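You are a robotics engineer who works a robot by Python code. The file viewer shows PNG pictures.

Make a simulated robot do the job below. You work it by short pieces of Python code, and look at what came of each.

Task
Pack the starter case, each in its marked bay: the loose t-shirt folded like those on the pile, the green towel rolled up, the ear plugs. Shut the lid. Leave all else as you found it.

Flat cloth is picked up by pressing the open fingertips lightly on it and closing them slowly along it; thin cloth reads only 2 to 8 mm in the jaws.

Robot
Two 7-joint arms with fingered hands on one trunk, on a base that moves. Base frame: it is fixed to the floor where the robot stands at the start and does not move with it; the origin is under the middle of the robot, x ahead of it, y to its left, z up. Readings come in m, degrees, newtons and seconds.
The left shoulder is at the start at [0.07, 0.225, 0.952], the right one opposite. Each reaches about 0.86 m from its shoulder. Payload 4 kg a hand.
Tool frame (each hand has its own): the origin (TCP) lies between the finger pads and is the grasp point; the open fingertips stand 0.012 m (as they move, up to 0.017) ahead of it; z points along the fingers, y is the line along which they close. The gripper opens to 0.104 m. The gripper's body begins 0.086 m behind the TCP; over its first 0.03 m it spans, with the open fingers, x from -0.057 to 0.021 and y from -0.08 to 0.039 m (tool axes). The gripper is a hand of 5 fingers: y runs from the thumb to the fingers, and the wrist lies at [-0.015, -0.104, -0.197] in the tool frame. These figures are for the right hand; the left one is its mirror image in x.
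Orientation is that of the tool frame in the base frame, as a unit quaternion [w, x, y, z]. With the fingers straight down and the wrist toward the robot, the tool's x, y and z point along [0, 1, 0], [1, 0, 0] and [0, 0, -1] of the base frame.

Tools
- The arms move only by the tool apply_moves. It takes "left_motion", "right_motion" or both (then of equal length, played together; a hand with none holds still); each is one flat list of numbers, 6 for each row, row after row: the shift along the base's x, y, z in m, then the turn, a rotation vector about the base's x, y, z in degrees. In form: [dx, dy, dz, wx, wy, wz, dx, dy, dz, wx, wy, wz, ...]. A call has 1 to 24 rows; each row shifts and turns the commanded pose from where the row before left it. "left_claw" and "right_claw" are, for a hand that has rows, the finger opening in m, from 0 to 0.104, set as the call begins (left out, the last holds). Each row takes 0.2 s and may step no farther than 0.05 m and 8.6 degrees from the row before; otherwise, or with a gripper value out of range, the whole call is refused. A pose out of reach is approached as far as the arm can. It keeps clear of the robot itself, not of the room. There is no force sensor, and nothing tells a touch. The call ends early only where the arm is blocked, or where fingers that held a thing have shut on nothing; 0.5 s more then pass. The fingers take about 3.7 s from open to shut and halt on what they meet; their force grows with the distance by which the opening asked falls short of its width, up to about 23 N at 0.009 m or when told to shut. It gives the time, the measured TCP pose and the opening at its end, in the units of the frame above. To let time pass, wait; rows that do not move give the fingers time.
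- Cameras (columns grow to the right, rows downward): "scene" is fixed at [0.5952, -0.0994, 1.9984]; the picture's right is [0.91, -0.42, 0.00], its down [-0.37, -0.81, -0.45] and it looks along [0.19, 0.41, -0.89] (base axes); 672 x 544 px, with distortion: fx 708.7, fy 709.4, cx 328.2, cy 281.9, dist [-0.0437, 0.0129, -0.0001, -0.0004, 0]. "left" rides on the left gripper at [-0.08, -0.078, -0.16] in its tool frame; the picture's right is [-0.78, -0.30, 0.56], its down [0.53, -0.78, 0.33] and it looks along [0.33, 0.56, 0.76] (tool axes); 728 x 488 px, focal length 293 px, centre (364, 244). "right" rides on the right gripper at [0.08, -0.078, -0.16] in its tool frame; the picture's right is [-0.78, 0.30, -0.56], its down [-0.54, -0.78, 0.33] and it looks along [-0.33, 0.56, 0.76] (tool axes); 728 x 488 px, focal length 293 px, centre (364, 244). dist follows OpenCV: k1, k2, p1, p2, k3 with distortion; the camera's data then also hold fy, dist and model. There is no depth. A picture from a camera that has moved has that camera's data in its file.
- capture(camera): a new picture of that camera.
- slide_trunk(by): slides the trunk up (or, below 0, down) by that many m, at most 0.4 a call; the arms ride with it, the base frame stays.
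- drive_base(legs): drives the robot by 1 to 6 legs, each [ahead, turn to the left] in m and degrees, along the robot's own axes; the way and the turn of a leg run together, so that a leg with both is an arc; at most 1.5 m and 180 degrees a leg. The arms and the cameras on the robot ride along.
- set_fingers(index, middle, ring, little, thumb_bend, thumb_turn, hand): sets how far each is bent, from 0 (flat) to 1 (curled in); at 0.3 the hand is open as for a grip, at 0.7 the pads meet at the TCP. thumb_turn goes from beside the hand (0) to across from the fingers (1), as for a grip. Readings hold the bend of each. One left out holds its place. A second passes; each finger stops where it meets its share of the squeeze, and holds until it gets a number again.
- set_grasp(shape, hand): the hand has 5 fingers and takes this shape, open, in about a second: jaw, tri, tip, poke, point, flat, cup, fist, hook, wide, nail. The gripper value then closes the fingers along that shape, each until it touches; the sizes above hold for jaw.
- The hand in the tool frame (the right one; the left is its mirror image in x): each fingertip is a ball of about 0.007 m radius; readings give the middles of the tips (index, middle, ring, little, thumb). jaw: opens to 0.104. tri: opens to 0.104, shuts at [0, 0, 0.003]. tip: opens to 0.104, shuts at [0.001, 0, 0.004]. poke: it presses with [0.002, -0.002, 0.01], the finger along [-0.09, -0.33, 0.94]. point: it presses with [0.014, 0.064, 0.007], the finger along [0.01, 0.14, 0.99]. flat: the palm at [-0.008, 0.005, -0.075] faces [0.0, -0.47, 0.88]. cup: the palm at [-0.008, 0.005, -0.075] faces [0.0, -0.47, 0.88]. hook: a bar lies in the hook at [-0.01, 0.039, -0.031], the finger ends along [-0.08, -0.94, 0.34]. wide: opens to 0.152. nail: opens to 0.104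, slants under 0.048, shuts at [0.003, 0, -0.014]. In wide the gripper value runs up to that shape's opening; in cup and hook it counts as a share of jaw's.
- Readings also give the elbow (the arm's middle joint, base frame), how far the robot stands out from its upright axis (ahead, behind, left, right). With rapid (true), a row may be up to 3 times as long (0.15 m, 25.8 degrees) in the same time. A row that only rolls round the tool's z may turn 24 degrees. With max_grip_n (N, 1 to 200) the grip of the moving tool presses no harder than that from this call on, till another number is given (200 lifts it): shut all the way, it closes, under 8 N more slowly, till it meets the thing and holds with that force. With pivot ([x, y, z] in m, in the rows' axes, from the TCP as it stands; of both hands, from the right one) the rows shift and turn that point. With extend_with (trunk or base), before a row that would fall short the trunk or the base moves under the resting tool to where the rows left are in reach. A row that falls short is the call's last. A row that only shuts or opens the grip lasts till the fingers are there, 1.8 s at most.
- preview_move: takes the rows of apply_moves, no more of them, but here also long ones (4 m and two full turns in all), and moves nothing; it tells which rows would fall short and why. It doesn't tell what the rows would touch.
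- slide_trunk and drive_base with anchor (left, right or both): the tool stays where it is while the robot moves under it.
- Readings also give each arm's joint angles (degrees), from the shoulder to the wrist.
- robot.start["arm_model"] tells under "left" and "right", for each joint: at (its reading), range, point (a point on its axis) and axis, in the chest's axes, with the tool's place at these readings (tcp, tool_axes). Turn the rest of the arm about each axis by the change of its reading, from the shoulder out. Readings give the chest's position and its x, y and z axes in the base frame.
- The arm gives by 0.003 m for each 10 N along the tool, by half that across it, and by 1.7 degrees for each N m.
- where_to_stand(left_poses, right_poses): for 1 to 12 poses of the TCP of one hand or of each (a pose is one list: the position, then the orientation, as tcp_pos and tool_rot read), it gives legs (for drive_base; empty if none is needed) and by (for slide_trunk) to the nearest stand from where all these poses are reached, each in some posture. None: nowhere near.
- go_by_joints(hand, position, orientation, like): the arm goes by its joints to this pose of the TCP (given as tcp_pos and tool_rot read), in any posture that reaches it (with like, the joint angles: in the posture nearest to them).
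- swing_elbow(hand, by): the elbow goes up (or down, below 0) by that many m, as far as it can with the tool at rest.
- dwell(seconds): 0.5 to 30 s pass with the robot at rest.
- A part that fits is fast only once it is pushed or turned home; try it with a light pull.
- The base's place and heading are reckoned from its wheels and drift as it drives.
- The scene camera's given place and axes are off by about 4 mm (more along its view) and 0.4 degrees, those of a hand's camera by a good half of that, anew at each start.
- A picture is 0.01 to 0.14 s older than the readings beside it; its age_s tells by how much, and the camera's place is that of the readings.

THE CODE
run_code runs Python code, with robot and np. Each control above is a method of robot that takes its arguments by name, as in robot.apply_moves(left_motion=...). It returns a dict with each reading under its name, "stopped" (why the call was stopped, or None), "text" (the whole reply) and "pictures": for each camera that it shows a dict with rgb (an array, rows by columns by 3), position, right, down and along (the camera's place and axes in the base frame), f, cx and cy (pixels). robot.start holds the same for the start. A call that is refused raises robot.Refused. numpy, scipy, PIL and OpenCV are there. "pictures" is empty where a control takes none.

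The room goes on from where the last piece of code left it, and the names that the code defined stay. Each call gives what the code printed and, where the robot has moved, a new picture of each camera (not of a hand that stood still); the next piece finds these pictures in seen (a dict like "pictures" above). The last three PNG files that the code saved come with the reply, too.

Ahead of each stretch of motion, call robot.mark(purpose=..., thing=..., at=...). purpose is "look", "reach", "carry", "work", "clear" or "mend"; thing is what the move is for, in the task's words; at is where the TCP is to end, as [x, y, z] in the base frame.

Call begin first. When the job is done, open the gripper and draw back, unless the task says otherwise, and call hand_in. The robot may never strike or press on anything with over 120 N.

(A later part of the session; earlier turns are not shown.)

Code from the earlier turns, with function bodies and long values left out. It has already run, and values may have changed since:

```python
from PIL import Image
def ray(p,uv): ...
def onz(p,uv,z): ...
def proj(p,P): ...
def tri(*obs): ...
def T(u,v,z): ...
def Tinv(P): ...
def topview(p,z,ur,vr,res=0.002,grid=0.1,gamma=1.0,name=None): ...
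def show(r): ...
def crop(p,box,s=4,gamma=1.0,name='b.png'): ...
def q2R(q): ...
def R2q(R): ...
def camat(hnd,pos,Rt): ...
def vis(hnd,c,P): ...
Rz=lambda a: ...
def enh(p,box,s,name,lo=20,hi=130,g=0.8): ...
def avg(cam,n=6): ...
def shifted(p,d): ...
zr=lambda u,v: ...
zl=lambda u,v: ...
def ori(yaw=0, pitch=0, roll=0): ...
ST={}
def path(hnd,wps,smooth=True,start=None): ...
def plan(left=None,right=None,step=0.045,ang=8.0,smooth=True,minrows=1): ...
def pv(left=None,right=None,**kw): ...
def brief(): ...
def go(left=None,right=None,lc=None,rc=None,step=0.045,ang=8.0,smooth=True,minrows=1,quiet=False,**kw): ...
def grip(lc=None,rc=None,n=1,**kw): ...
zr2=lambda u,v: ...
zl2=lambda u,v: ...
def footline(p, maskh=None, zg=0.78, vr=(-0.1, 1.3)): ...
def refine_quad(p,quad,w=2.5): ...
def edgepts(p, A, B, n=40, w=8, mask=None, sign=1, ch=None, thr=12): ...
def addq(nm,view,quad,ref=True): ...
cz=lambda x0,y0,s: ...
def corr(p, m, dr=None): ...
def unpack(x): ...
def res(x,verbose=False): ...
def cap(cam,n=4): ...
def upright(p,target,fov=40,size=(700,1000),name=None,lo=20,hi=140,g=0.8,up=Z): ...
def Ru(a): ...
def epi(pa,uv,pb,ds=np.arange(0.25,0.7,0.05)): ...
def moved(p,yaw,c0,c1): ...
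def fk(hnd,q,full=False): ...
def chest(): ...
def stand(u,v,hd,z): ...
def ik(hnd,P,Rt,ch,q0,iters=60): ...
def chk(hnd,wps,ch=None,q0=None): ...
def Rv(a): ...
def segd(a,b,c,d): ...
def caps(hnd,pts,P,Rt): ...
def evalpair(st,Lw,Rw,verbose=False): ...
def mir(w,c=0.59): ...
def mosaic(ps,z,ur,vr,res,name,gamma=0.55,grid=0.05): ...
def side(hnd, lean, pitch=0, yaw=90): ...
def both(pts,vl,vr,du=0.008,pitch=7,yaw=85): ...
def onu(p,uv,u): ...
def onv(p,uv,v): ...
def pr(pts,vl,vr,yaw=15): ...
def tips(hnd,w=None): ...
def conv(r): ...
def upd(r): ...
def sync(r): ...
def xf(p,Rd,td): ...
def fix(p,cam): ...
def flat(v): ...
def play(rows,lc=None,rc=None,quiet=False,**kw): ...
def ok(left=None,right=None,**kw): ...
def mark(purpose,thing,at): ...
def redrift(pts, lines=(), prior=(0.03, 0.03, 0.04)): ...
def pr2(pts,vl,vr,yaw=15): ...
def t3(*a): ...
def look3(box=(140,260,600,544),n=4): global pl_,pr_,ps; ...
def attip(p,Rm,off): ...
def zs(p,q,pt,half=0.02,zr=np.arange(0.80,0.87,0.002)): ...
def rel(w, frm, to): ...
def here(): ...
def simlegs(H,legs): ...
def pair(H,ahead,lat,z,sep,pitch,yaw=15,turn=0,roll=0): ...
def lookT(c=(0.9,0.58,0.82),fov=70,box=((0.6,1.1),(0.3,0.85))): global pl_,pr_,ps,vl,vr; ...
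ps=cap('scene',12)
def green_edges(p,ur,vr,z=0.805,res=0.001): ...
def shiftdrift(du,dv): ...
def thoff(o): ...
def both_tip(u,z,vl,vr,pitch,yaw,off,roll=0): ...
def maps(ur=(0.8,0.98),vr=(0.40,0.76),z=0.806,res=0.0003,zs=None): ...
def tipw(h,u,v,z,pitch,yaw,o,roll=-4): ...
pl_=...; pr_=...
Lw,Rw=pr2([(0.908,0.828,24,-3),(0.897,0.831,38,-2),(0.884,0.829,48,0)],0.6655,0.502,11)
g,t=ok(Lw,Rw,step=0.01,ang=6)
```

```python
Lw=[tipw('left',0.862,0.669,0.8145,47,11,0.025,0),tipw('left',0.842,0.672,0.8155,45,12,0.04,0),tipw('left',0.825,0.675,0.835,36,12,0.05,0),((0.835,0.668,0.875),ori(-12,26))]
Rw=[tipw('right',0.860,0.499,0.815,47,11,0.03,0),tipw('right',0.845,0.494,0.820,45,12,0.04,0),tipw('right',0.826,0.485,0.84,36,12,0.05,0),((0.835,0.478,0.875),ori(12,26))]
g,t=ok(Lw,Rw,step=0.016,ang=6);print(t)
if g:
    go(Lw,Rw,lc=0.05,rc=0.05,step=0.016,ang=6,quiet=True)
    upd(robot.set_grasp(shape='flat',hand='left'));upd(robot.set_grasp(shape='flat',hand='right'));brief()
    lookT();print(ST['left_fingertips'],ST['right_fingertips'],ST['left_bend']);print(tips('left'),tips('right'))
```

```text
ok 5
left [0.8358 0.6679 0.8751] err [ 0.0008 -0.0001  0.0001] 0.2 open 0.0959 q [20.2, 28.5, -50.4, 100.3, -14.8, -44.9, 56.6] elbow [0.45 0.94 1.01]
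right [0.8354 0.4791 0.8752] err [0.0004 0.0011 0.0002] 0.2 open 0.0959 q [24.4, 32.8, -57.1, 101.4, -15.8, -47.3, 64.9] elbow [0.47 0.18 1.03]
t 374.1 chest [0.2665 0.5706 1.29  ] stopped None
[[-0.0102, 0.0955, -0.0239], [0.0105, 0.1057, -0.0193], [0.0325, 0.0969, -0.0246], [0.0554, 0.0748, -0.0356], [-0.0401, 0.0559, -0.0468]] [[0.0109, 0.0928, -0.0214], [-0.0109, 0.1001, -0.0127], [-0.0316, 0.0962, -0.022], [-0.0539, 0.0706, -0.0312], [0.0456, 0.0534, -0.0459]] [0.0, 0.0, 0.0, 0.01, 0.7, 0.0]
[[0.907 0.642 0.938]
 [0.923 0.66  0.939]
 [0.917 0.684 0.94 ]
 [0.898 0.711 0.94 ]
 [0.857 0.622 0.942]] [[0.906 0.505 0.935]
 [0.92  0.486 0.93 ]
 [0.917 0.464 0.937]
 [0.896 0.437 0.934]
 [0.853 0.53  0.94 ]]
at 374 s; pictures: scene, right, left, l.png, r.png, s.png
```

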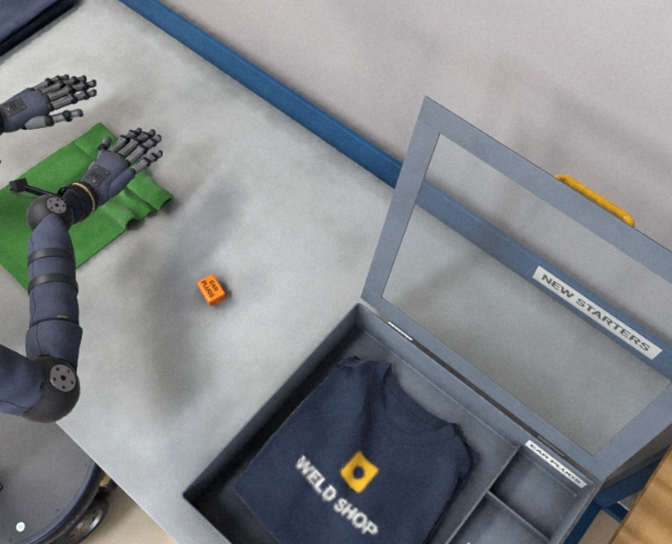

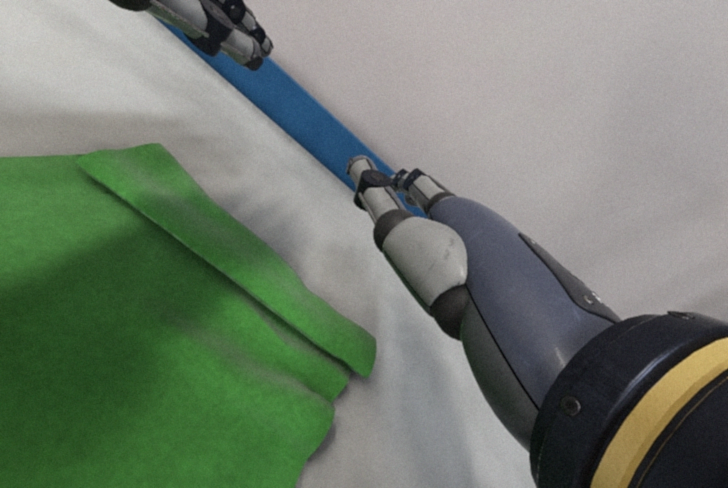

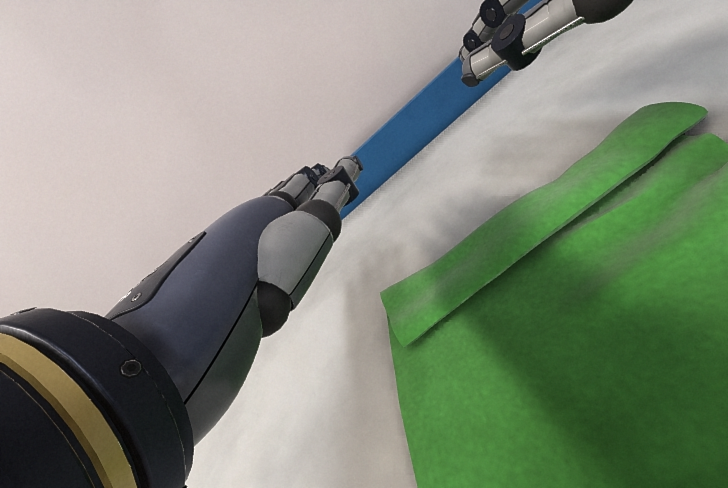

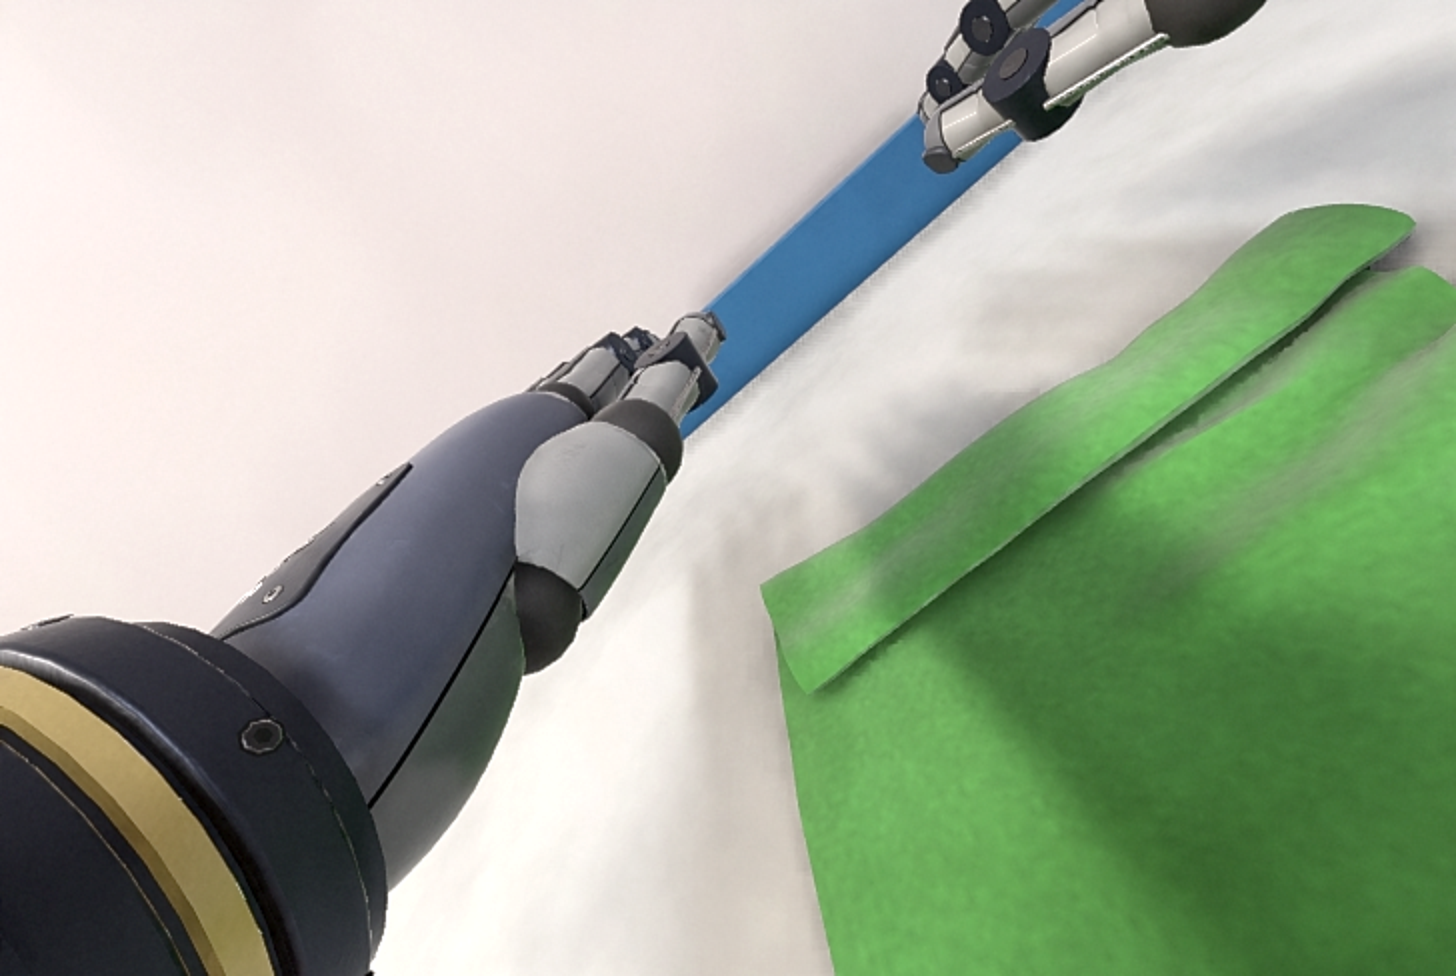

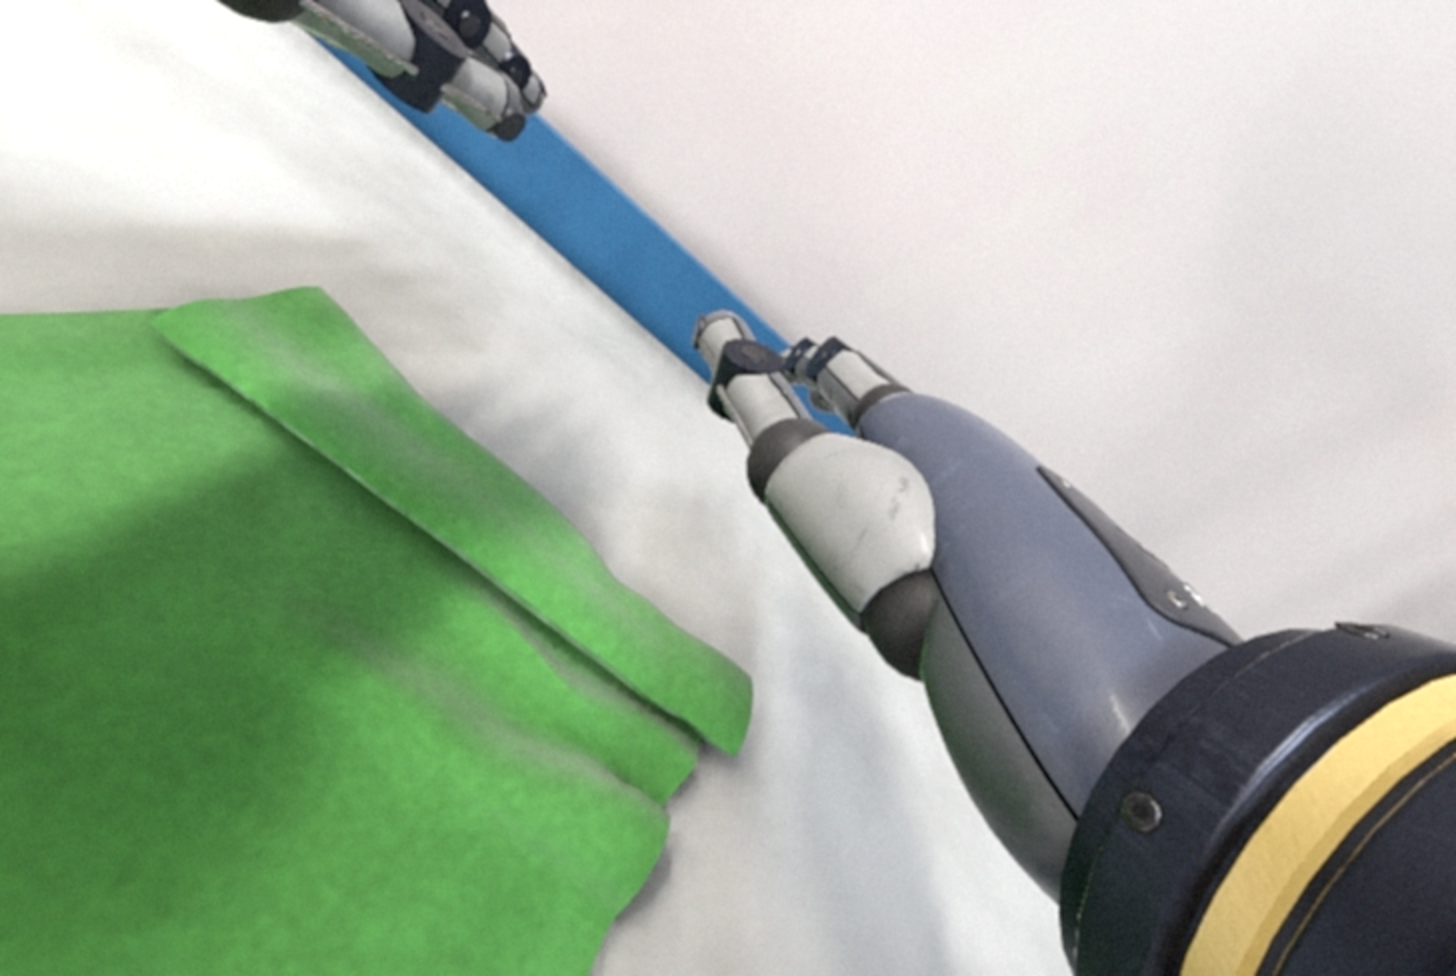

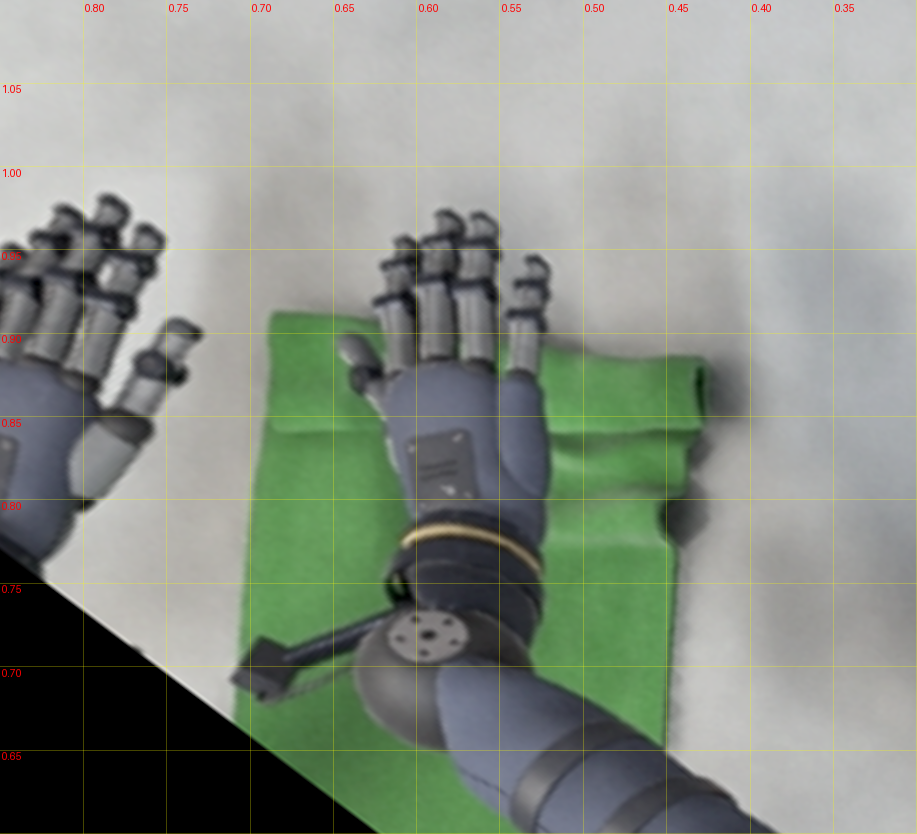

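```python
def tool_on_x(p,h,uv,x):
    P=np.array(ST[h+'_tcp_pos']);Rt=q2R(ST[h+'_tool_rot']);o,d=ray(p,uv);o=Rt.T@(o-P);d=Rt.T@d
    return o+d*(x-o[0])/d[0]
n_=np.array([0,-0.47,0.883])
for px in [(680,470),(640,545),(588,620),(560,665),(525,675),(500,740),(440,835),(715,400)]:
    print(px,[(tool_on_x(pl_,'left',np.array(px)/2,x).round(3).tolist(),round(float(n_@tool_on_x(pl_,'left',np.array(px)/2,x)),3)) for x in(-0.03,-0.018,-0.005)])
print('pads',[round(float(n_@np.array(t))+0.007,3) for t in ST['left_fingertips']])
pl_=cap('left',6);pr_=cap('right',6);maps((0.76,0.94),(0.40,0.76))
```

```text
(680, 470) [([-0.03, 0.002, -0.064], -0.058), ([-0.018, 0.021, -0.042], -0.047), ([-0.005, 0.042, -0.018], -0.036)]
(640, 545) [([-0.03, -0.026, -0.087], -0.065), ([-0.018, -0.013, -0.07], -0.056), ([-0.005, 0.0, -0.052], -0.046)]
(588, 620) [([-0.03, -0.043, -0.104], -0.071), ([-0.018, -0.035, -0.09], -0.063), ([-0.005, -0.026, -0.076], -0.055)]
(560, 665) [([-0.03, -0.051, -0.11], -0.073), ([-0.018, -0.044, -0.098], -0.066), ([-0.005, -0.037, -0.086], -0.058)]
(525, 675) [([-0.03, -0.053, -0.116], -0.077), ([-0.018, -0.046, -0.105], -0.071), ([-0.005, -0.039, -0.094], -0.064)]
(500, 740) [([-0.03, -0.06, -0.12], -0.077), ([-0.018, -0.055, -0.11], -0.071), ([-0.005, -0.05, -0.1], -0.064)]
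(440, 835) [([-0.03, -0.068, -0.126], -0.08), ([-0.018, -0.065, -0.118], -0.074), ([-0.005, -0.062, -0.11], -0.068)]
(715, 400) [([-0.03, 0.051, -0.026], -0.047), ([-0.018, 0.081, 0.005], -0.034), ([-0.005, 0.113, 0.038], -0.019)]
pads [-0.059, -0.06, -0.06, -0.06, -0.061]
at 374 s; pictures: s.png
```

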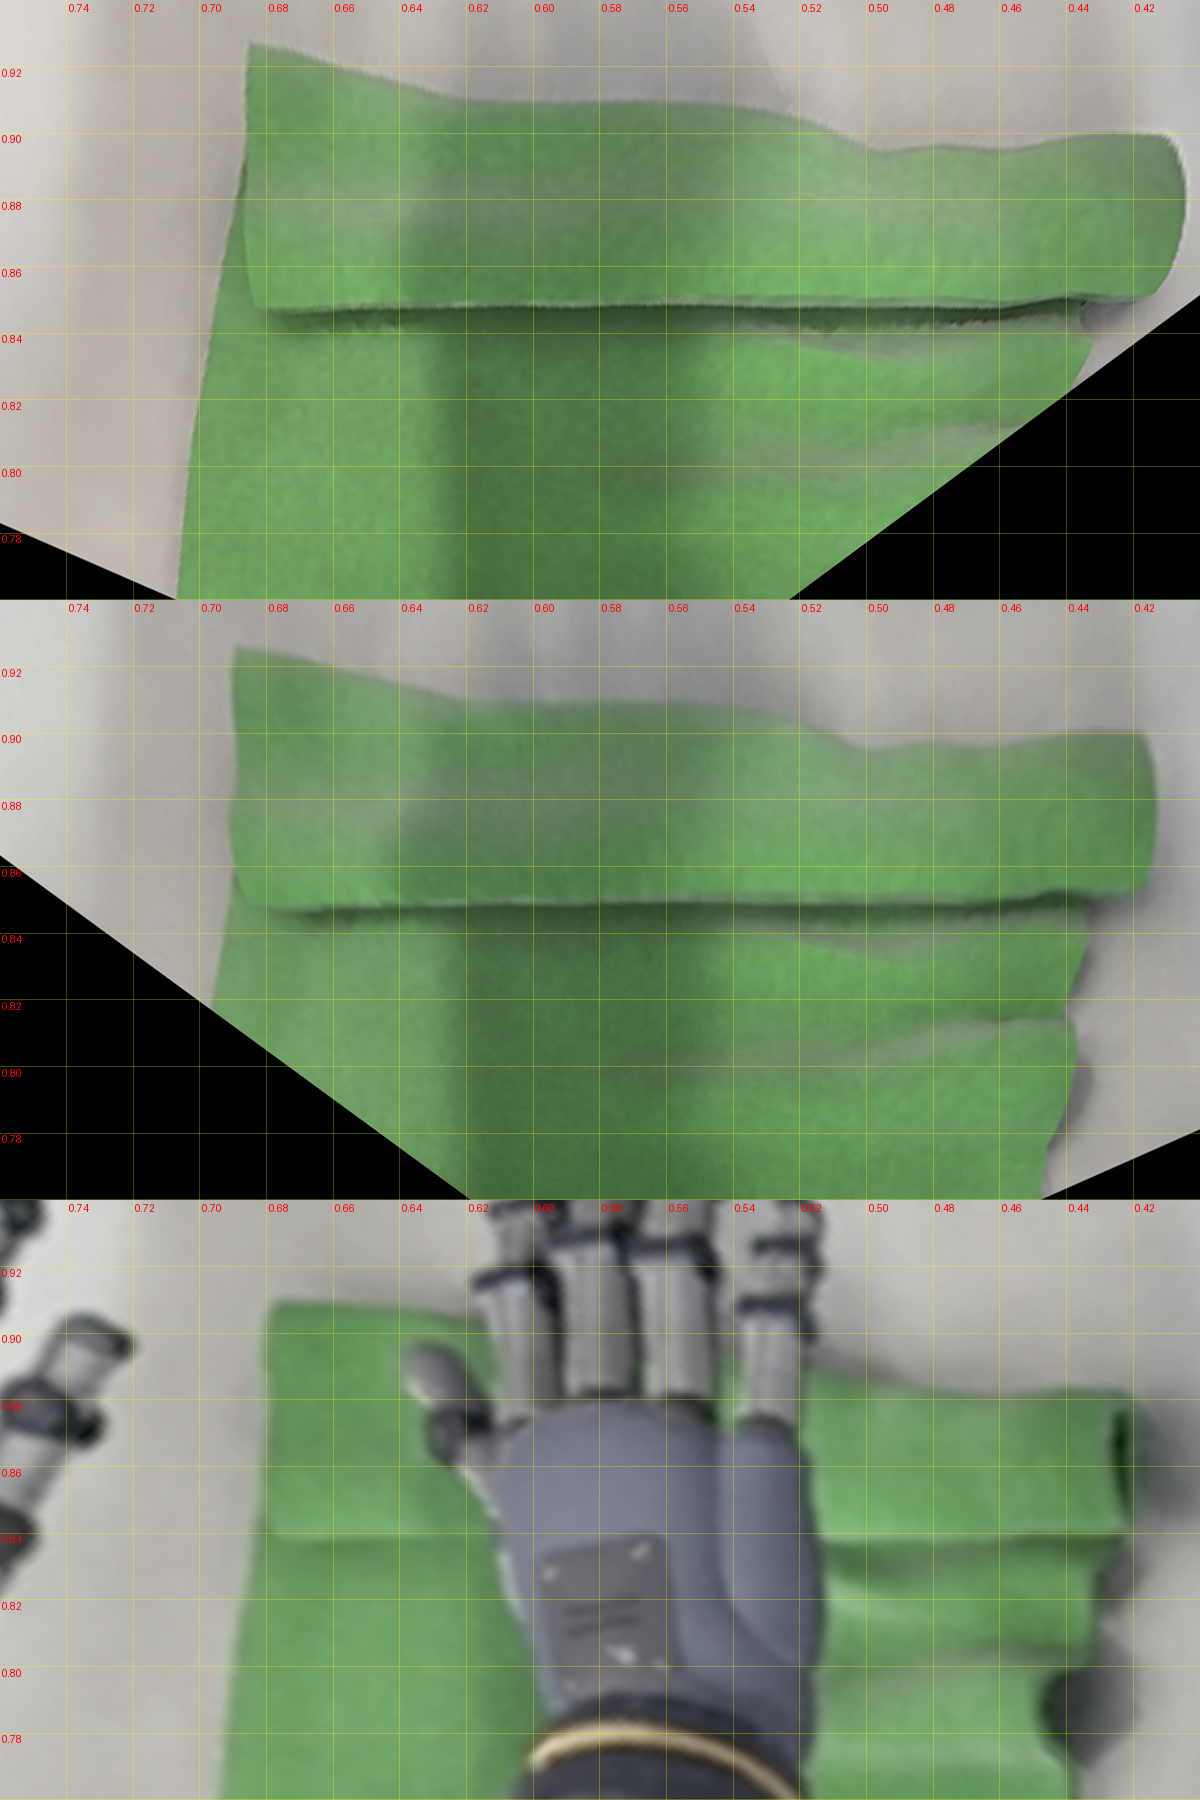

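```python
def flatw(h,u,v,z,pitch=21,yaw=12,roll=0):
    s=1 if h=='left' else -1
    return attip((u,v,z),ori(-s*yaw,pitch,s*roll),[s*0.0105,0.1057,-0.0193])
mark('mend','green towel',flatw('left',0.91,0.655,0.8175)[0])
Lw=[flatw('left',0.862,0.657,0.85,22),flatw('left',0.86,0.657,0.8175,20)];Rw=[flatw('right',0.862,0.485,0.85,22),flatw('right',0.86,0.485,0.8155,20)]
print(evalpair(here(),Lw,Rw,True));g,t=ok(Lw,Rw,step=0.03);print(t)
if g:
    go(Lw,Rw,step=0.03,minrows=6);print(tips('left'),tips('right'))
    go([flatw('left',0.908,0.659,0.8175,20)],[flatw('right',0.908,0.489,0.8155,20)],minrows=6)
    lookT();print(tips('left'),tips('right'))
```

```text
[ 22.  33. -68.  97. -27. -46.  79.] [ 21.  35. -68.  98. -27. -47.  81.] 0.0 0.0 0.025 [0.44 0.96 1.03] [0.45 0.18 1.03]
[ 20.  31. -68.  92. -28. -43.  79.] [ 19.  32. -67.  92. -29. -44.  81.] 0.0 0.0 0.024 [0.44 0.95 1.02] [0.45 0.19 1.02]
(np.float64(0.0), np.float64(0.024), np.float64(0.474))
ok 5
left [0.767  0.666  0.7636] err [-0.0001 -0.      0.0004] 0.3 open 0.0959 q [9.7, 25.6, -51.3, 91.9, -26.0, -38.0, 63.7] elbow [0.39 0.93 0.99]
right [0.7668 0.4769 0.7617] err [-0.0004  0.0009  0.0005] 0.1 open 0.0 q [13.4, 29.8, -58.2, 92.6, -28.0, -40.9, 73.0] elbow [0.42 0.2  1.01]
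t 375.8 chest [0.2661 0.5706 1.2903] stopped None
[[0.845 0.639 0.82 ]
 [0.86  0.658 0.818]
 [0.855 0.681 0.82 ]
 [0.836 0.709 0.824]
 [0.794 0.619 0.827]] [[0.844 0.507 0.817]
 [0.861 0.486 0.817]
 [0.856 0.463 0.817]
 [0.835 0.435 0.818]
 [0.796 0.524 0.826]]
left [0.8156 0.6675 0.7634] err [ 0.0005 -0.0005  0.0002] 0.4 open 0.0959 q [16.4, 23.0, -51.5, 83.8, -20.6, -34.9, 60.9] elbow [0.43 0.91 1.  ]
right [0.8151 0.481  0.7623] err [-0.      0.001   0.0011] 0.2 open 0.0 q [19.5, 26.3, -58.0, 84.6, -22.9, -37.7, 69.8] elbow [0.45 0.22 1.01]
t 377.6 chest [0.2663 0.5707 1.2902] stopped None
[[0.894 0.64  0.82 ]
 [0.91  0.659 0.818]
 [0.903 0.683 0.819]
 [0.884 0.71  0.824]
 [0.843 0.621 0.827]] [[0.892 0.511 0.818]
 [0.909 0.49  0.817]
 [0.904 0.467 0.818]
 [0.883 0.44  0.818]
 [0.843 0.529 0.826]]
at 378 s; pictures: scene, right, left, l.png, r.png, s.png
```

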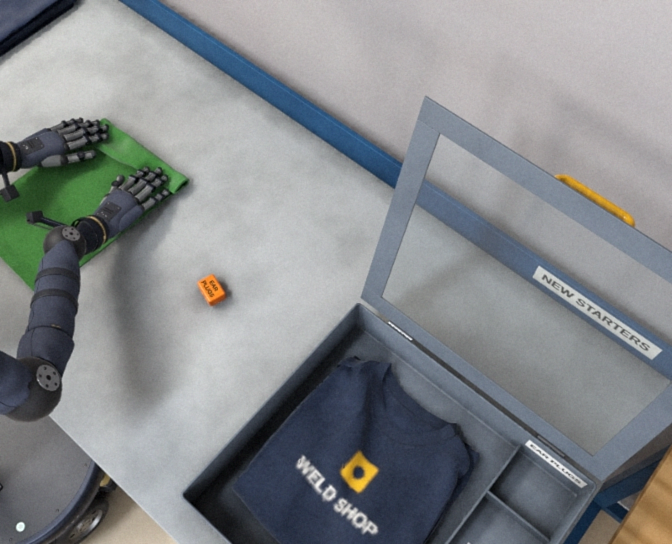

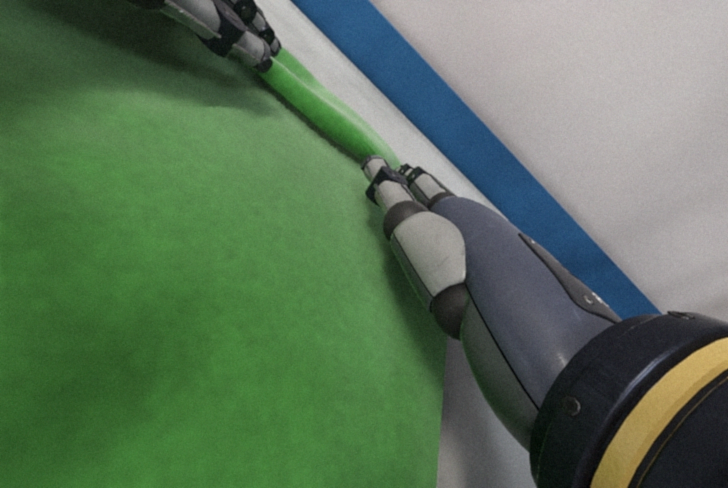

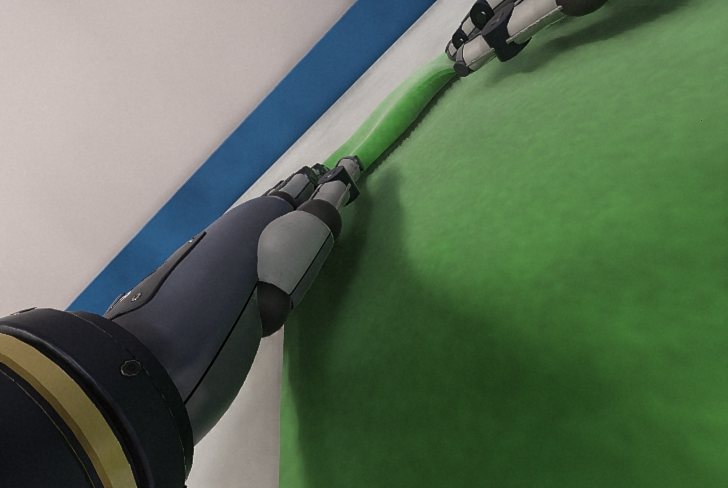

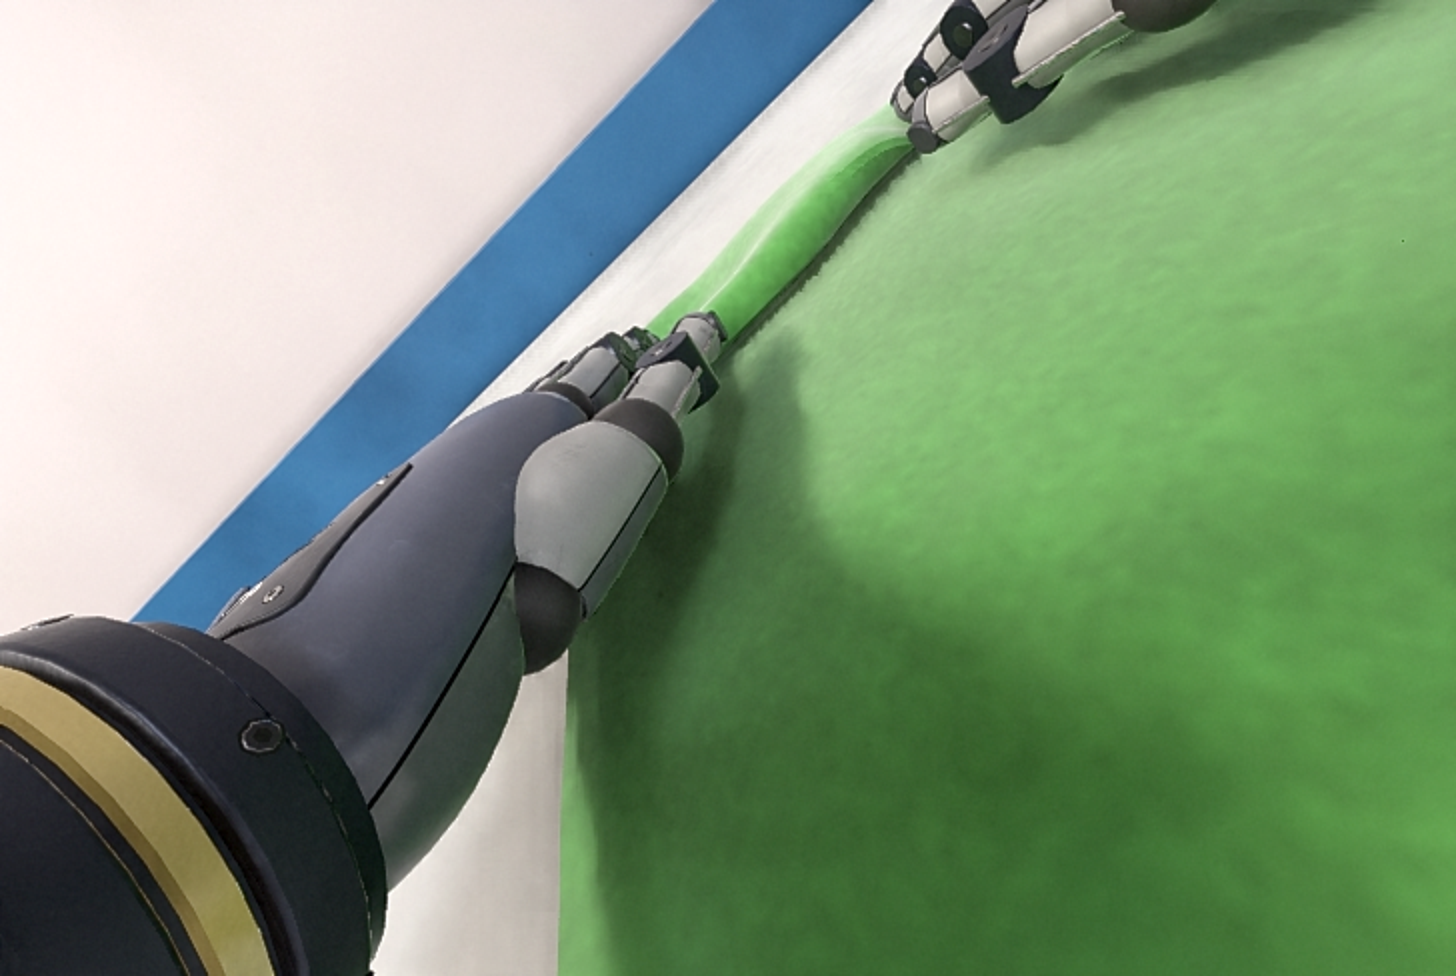

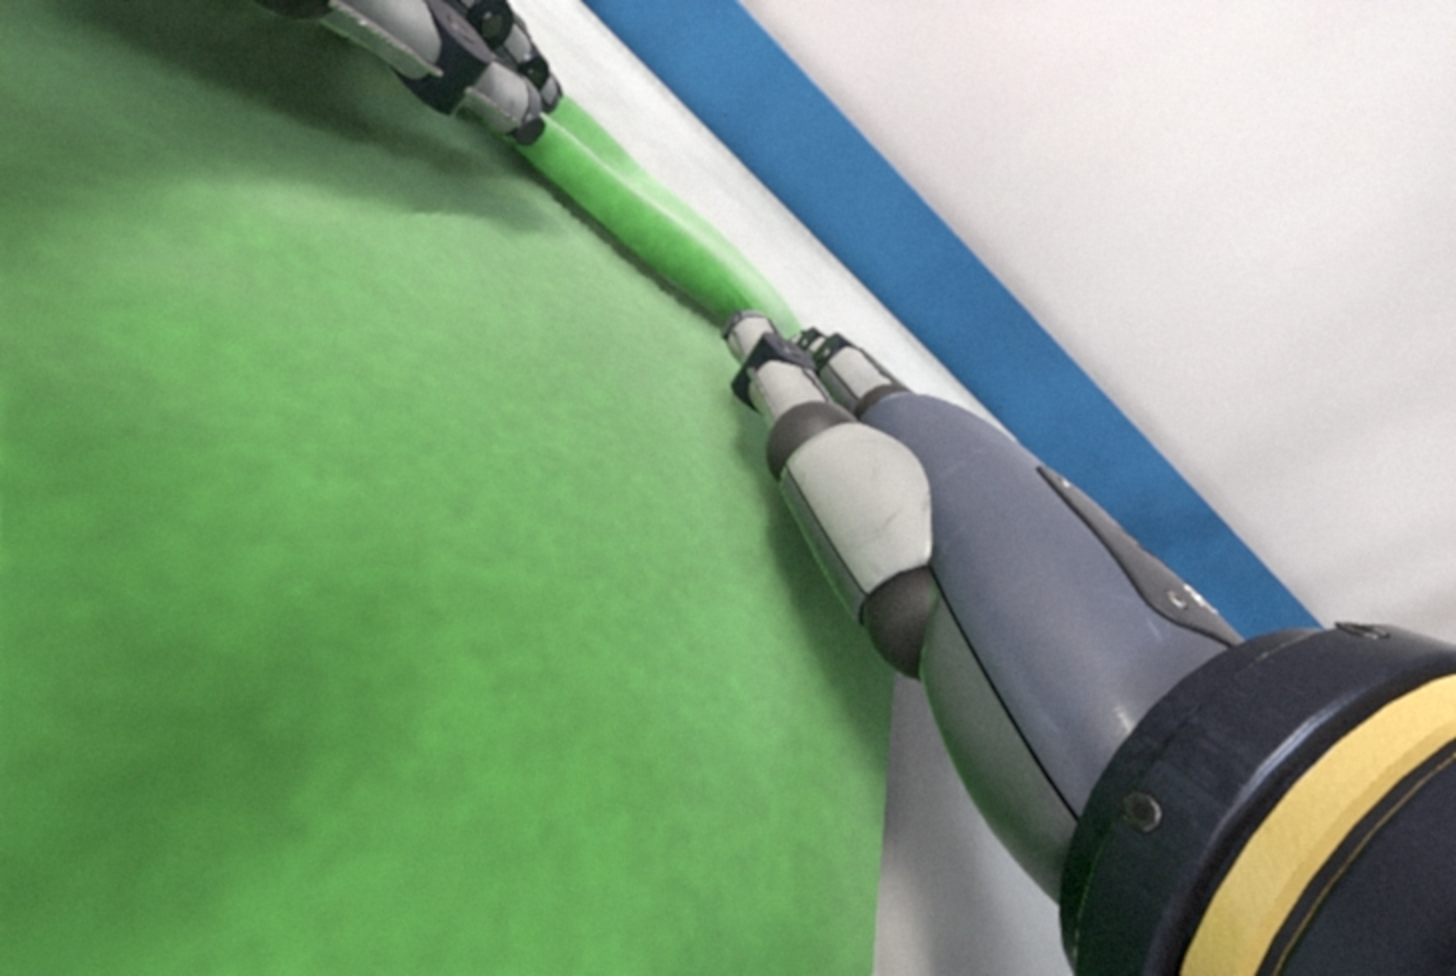

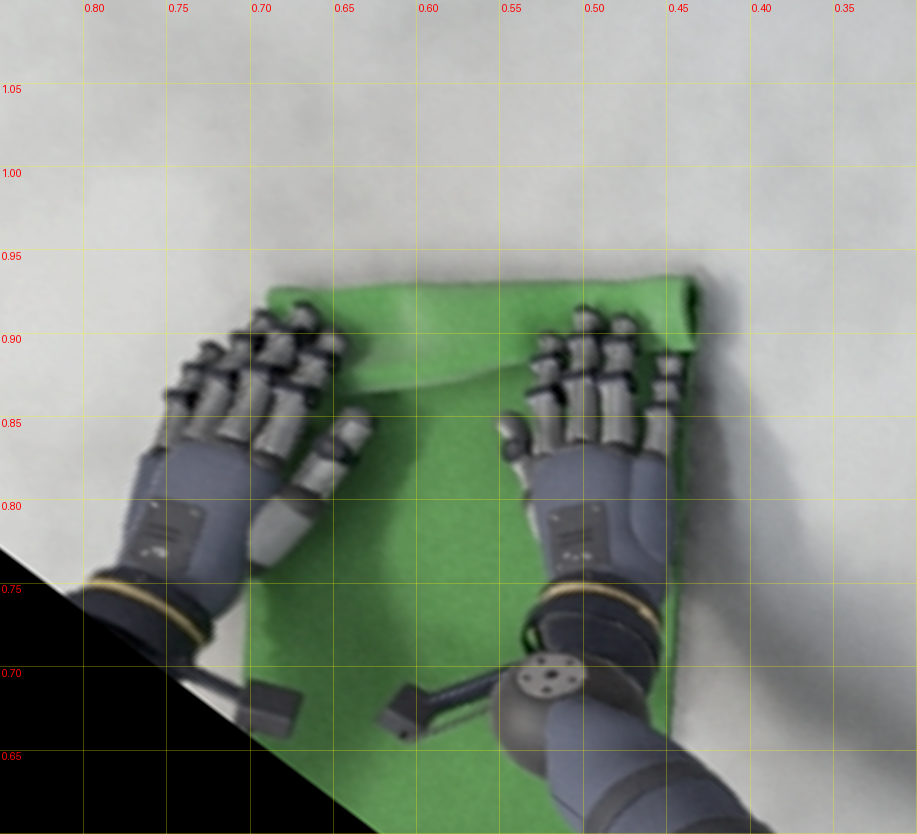

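```python
mark('work','green towel',(0.9,0.565,0.818))
Lw=[flatw('left',0.91,0.659,0.845,20),((0.895,0.655,0.86),ori(-10,4,-3))];Rw=[flatw('right',0.91,0.489,0.845,20),((0.905,0.475,0.86),ori(10,4,3))]
g,t=ok(Lw,Rw,step=0.035);print(t)
if g:
    go(Lw,Rw,step=0.035,quiet=True)
    upd(robot.set_grasp(shape='jaw',hand='left'));upd(robot.set_grasp(shape='jaw',hand='right'));brief()
    lookT();maps((0.8,0.98));print(tips('left'),tips('right'))
```

```text
ok 5
left [0.8961 0.6546 0.8595] err [ 0.0011 -0.0004 -0.0005] 0.2 open 0.1014 q [41.3, 20.6, -56.1, 78.3, 21.3, -55.1, 40.8] elbow [0.55 0.9  1.06]
right [0.9058 0.4751 0.8602] err [0.0008 0.0001 0.0002] 0.2 open 0.0978 q [45.0, 25.6, -61.7, 78.4, 25.0, -52.4, 44.8] elbow [0.56 0.22 1.08]
t 381.8 chest [0.2666 0.5706 1.2906] stopped None
[[0.952 0.638 0.861]
 [0.957 0.653 0.859]
 [0.959 0.672 0.861]
 [0.959 0.688 0.88 ]
 [0.837 0.665 0.853]] [[0.964 0.493 0.863]
 [0.967 0.475 0.86 ]
 [0.973 0.458 0.865]
 [0.97  0.441 0.882]
 [0.852 0.475 0.853]]
at 382 s; pictures: scene, right, left, l.png, r.png, s.png
```

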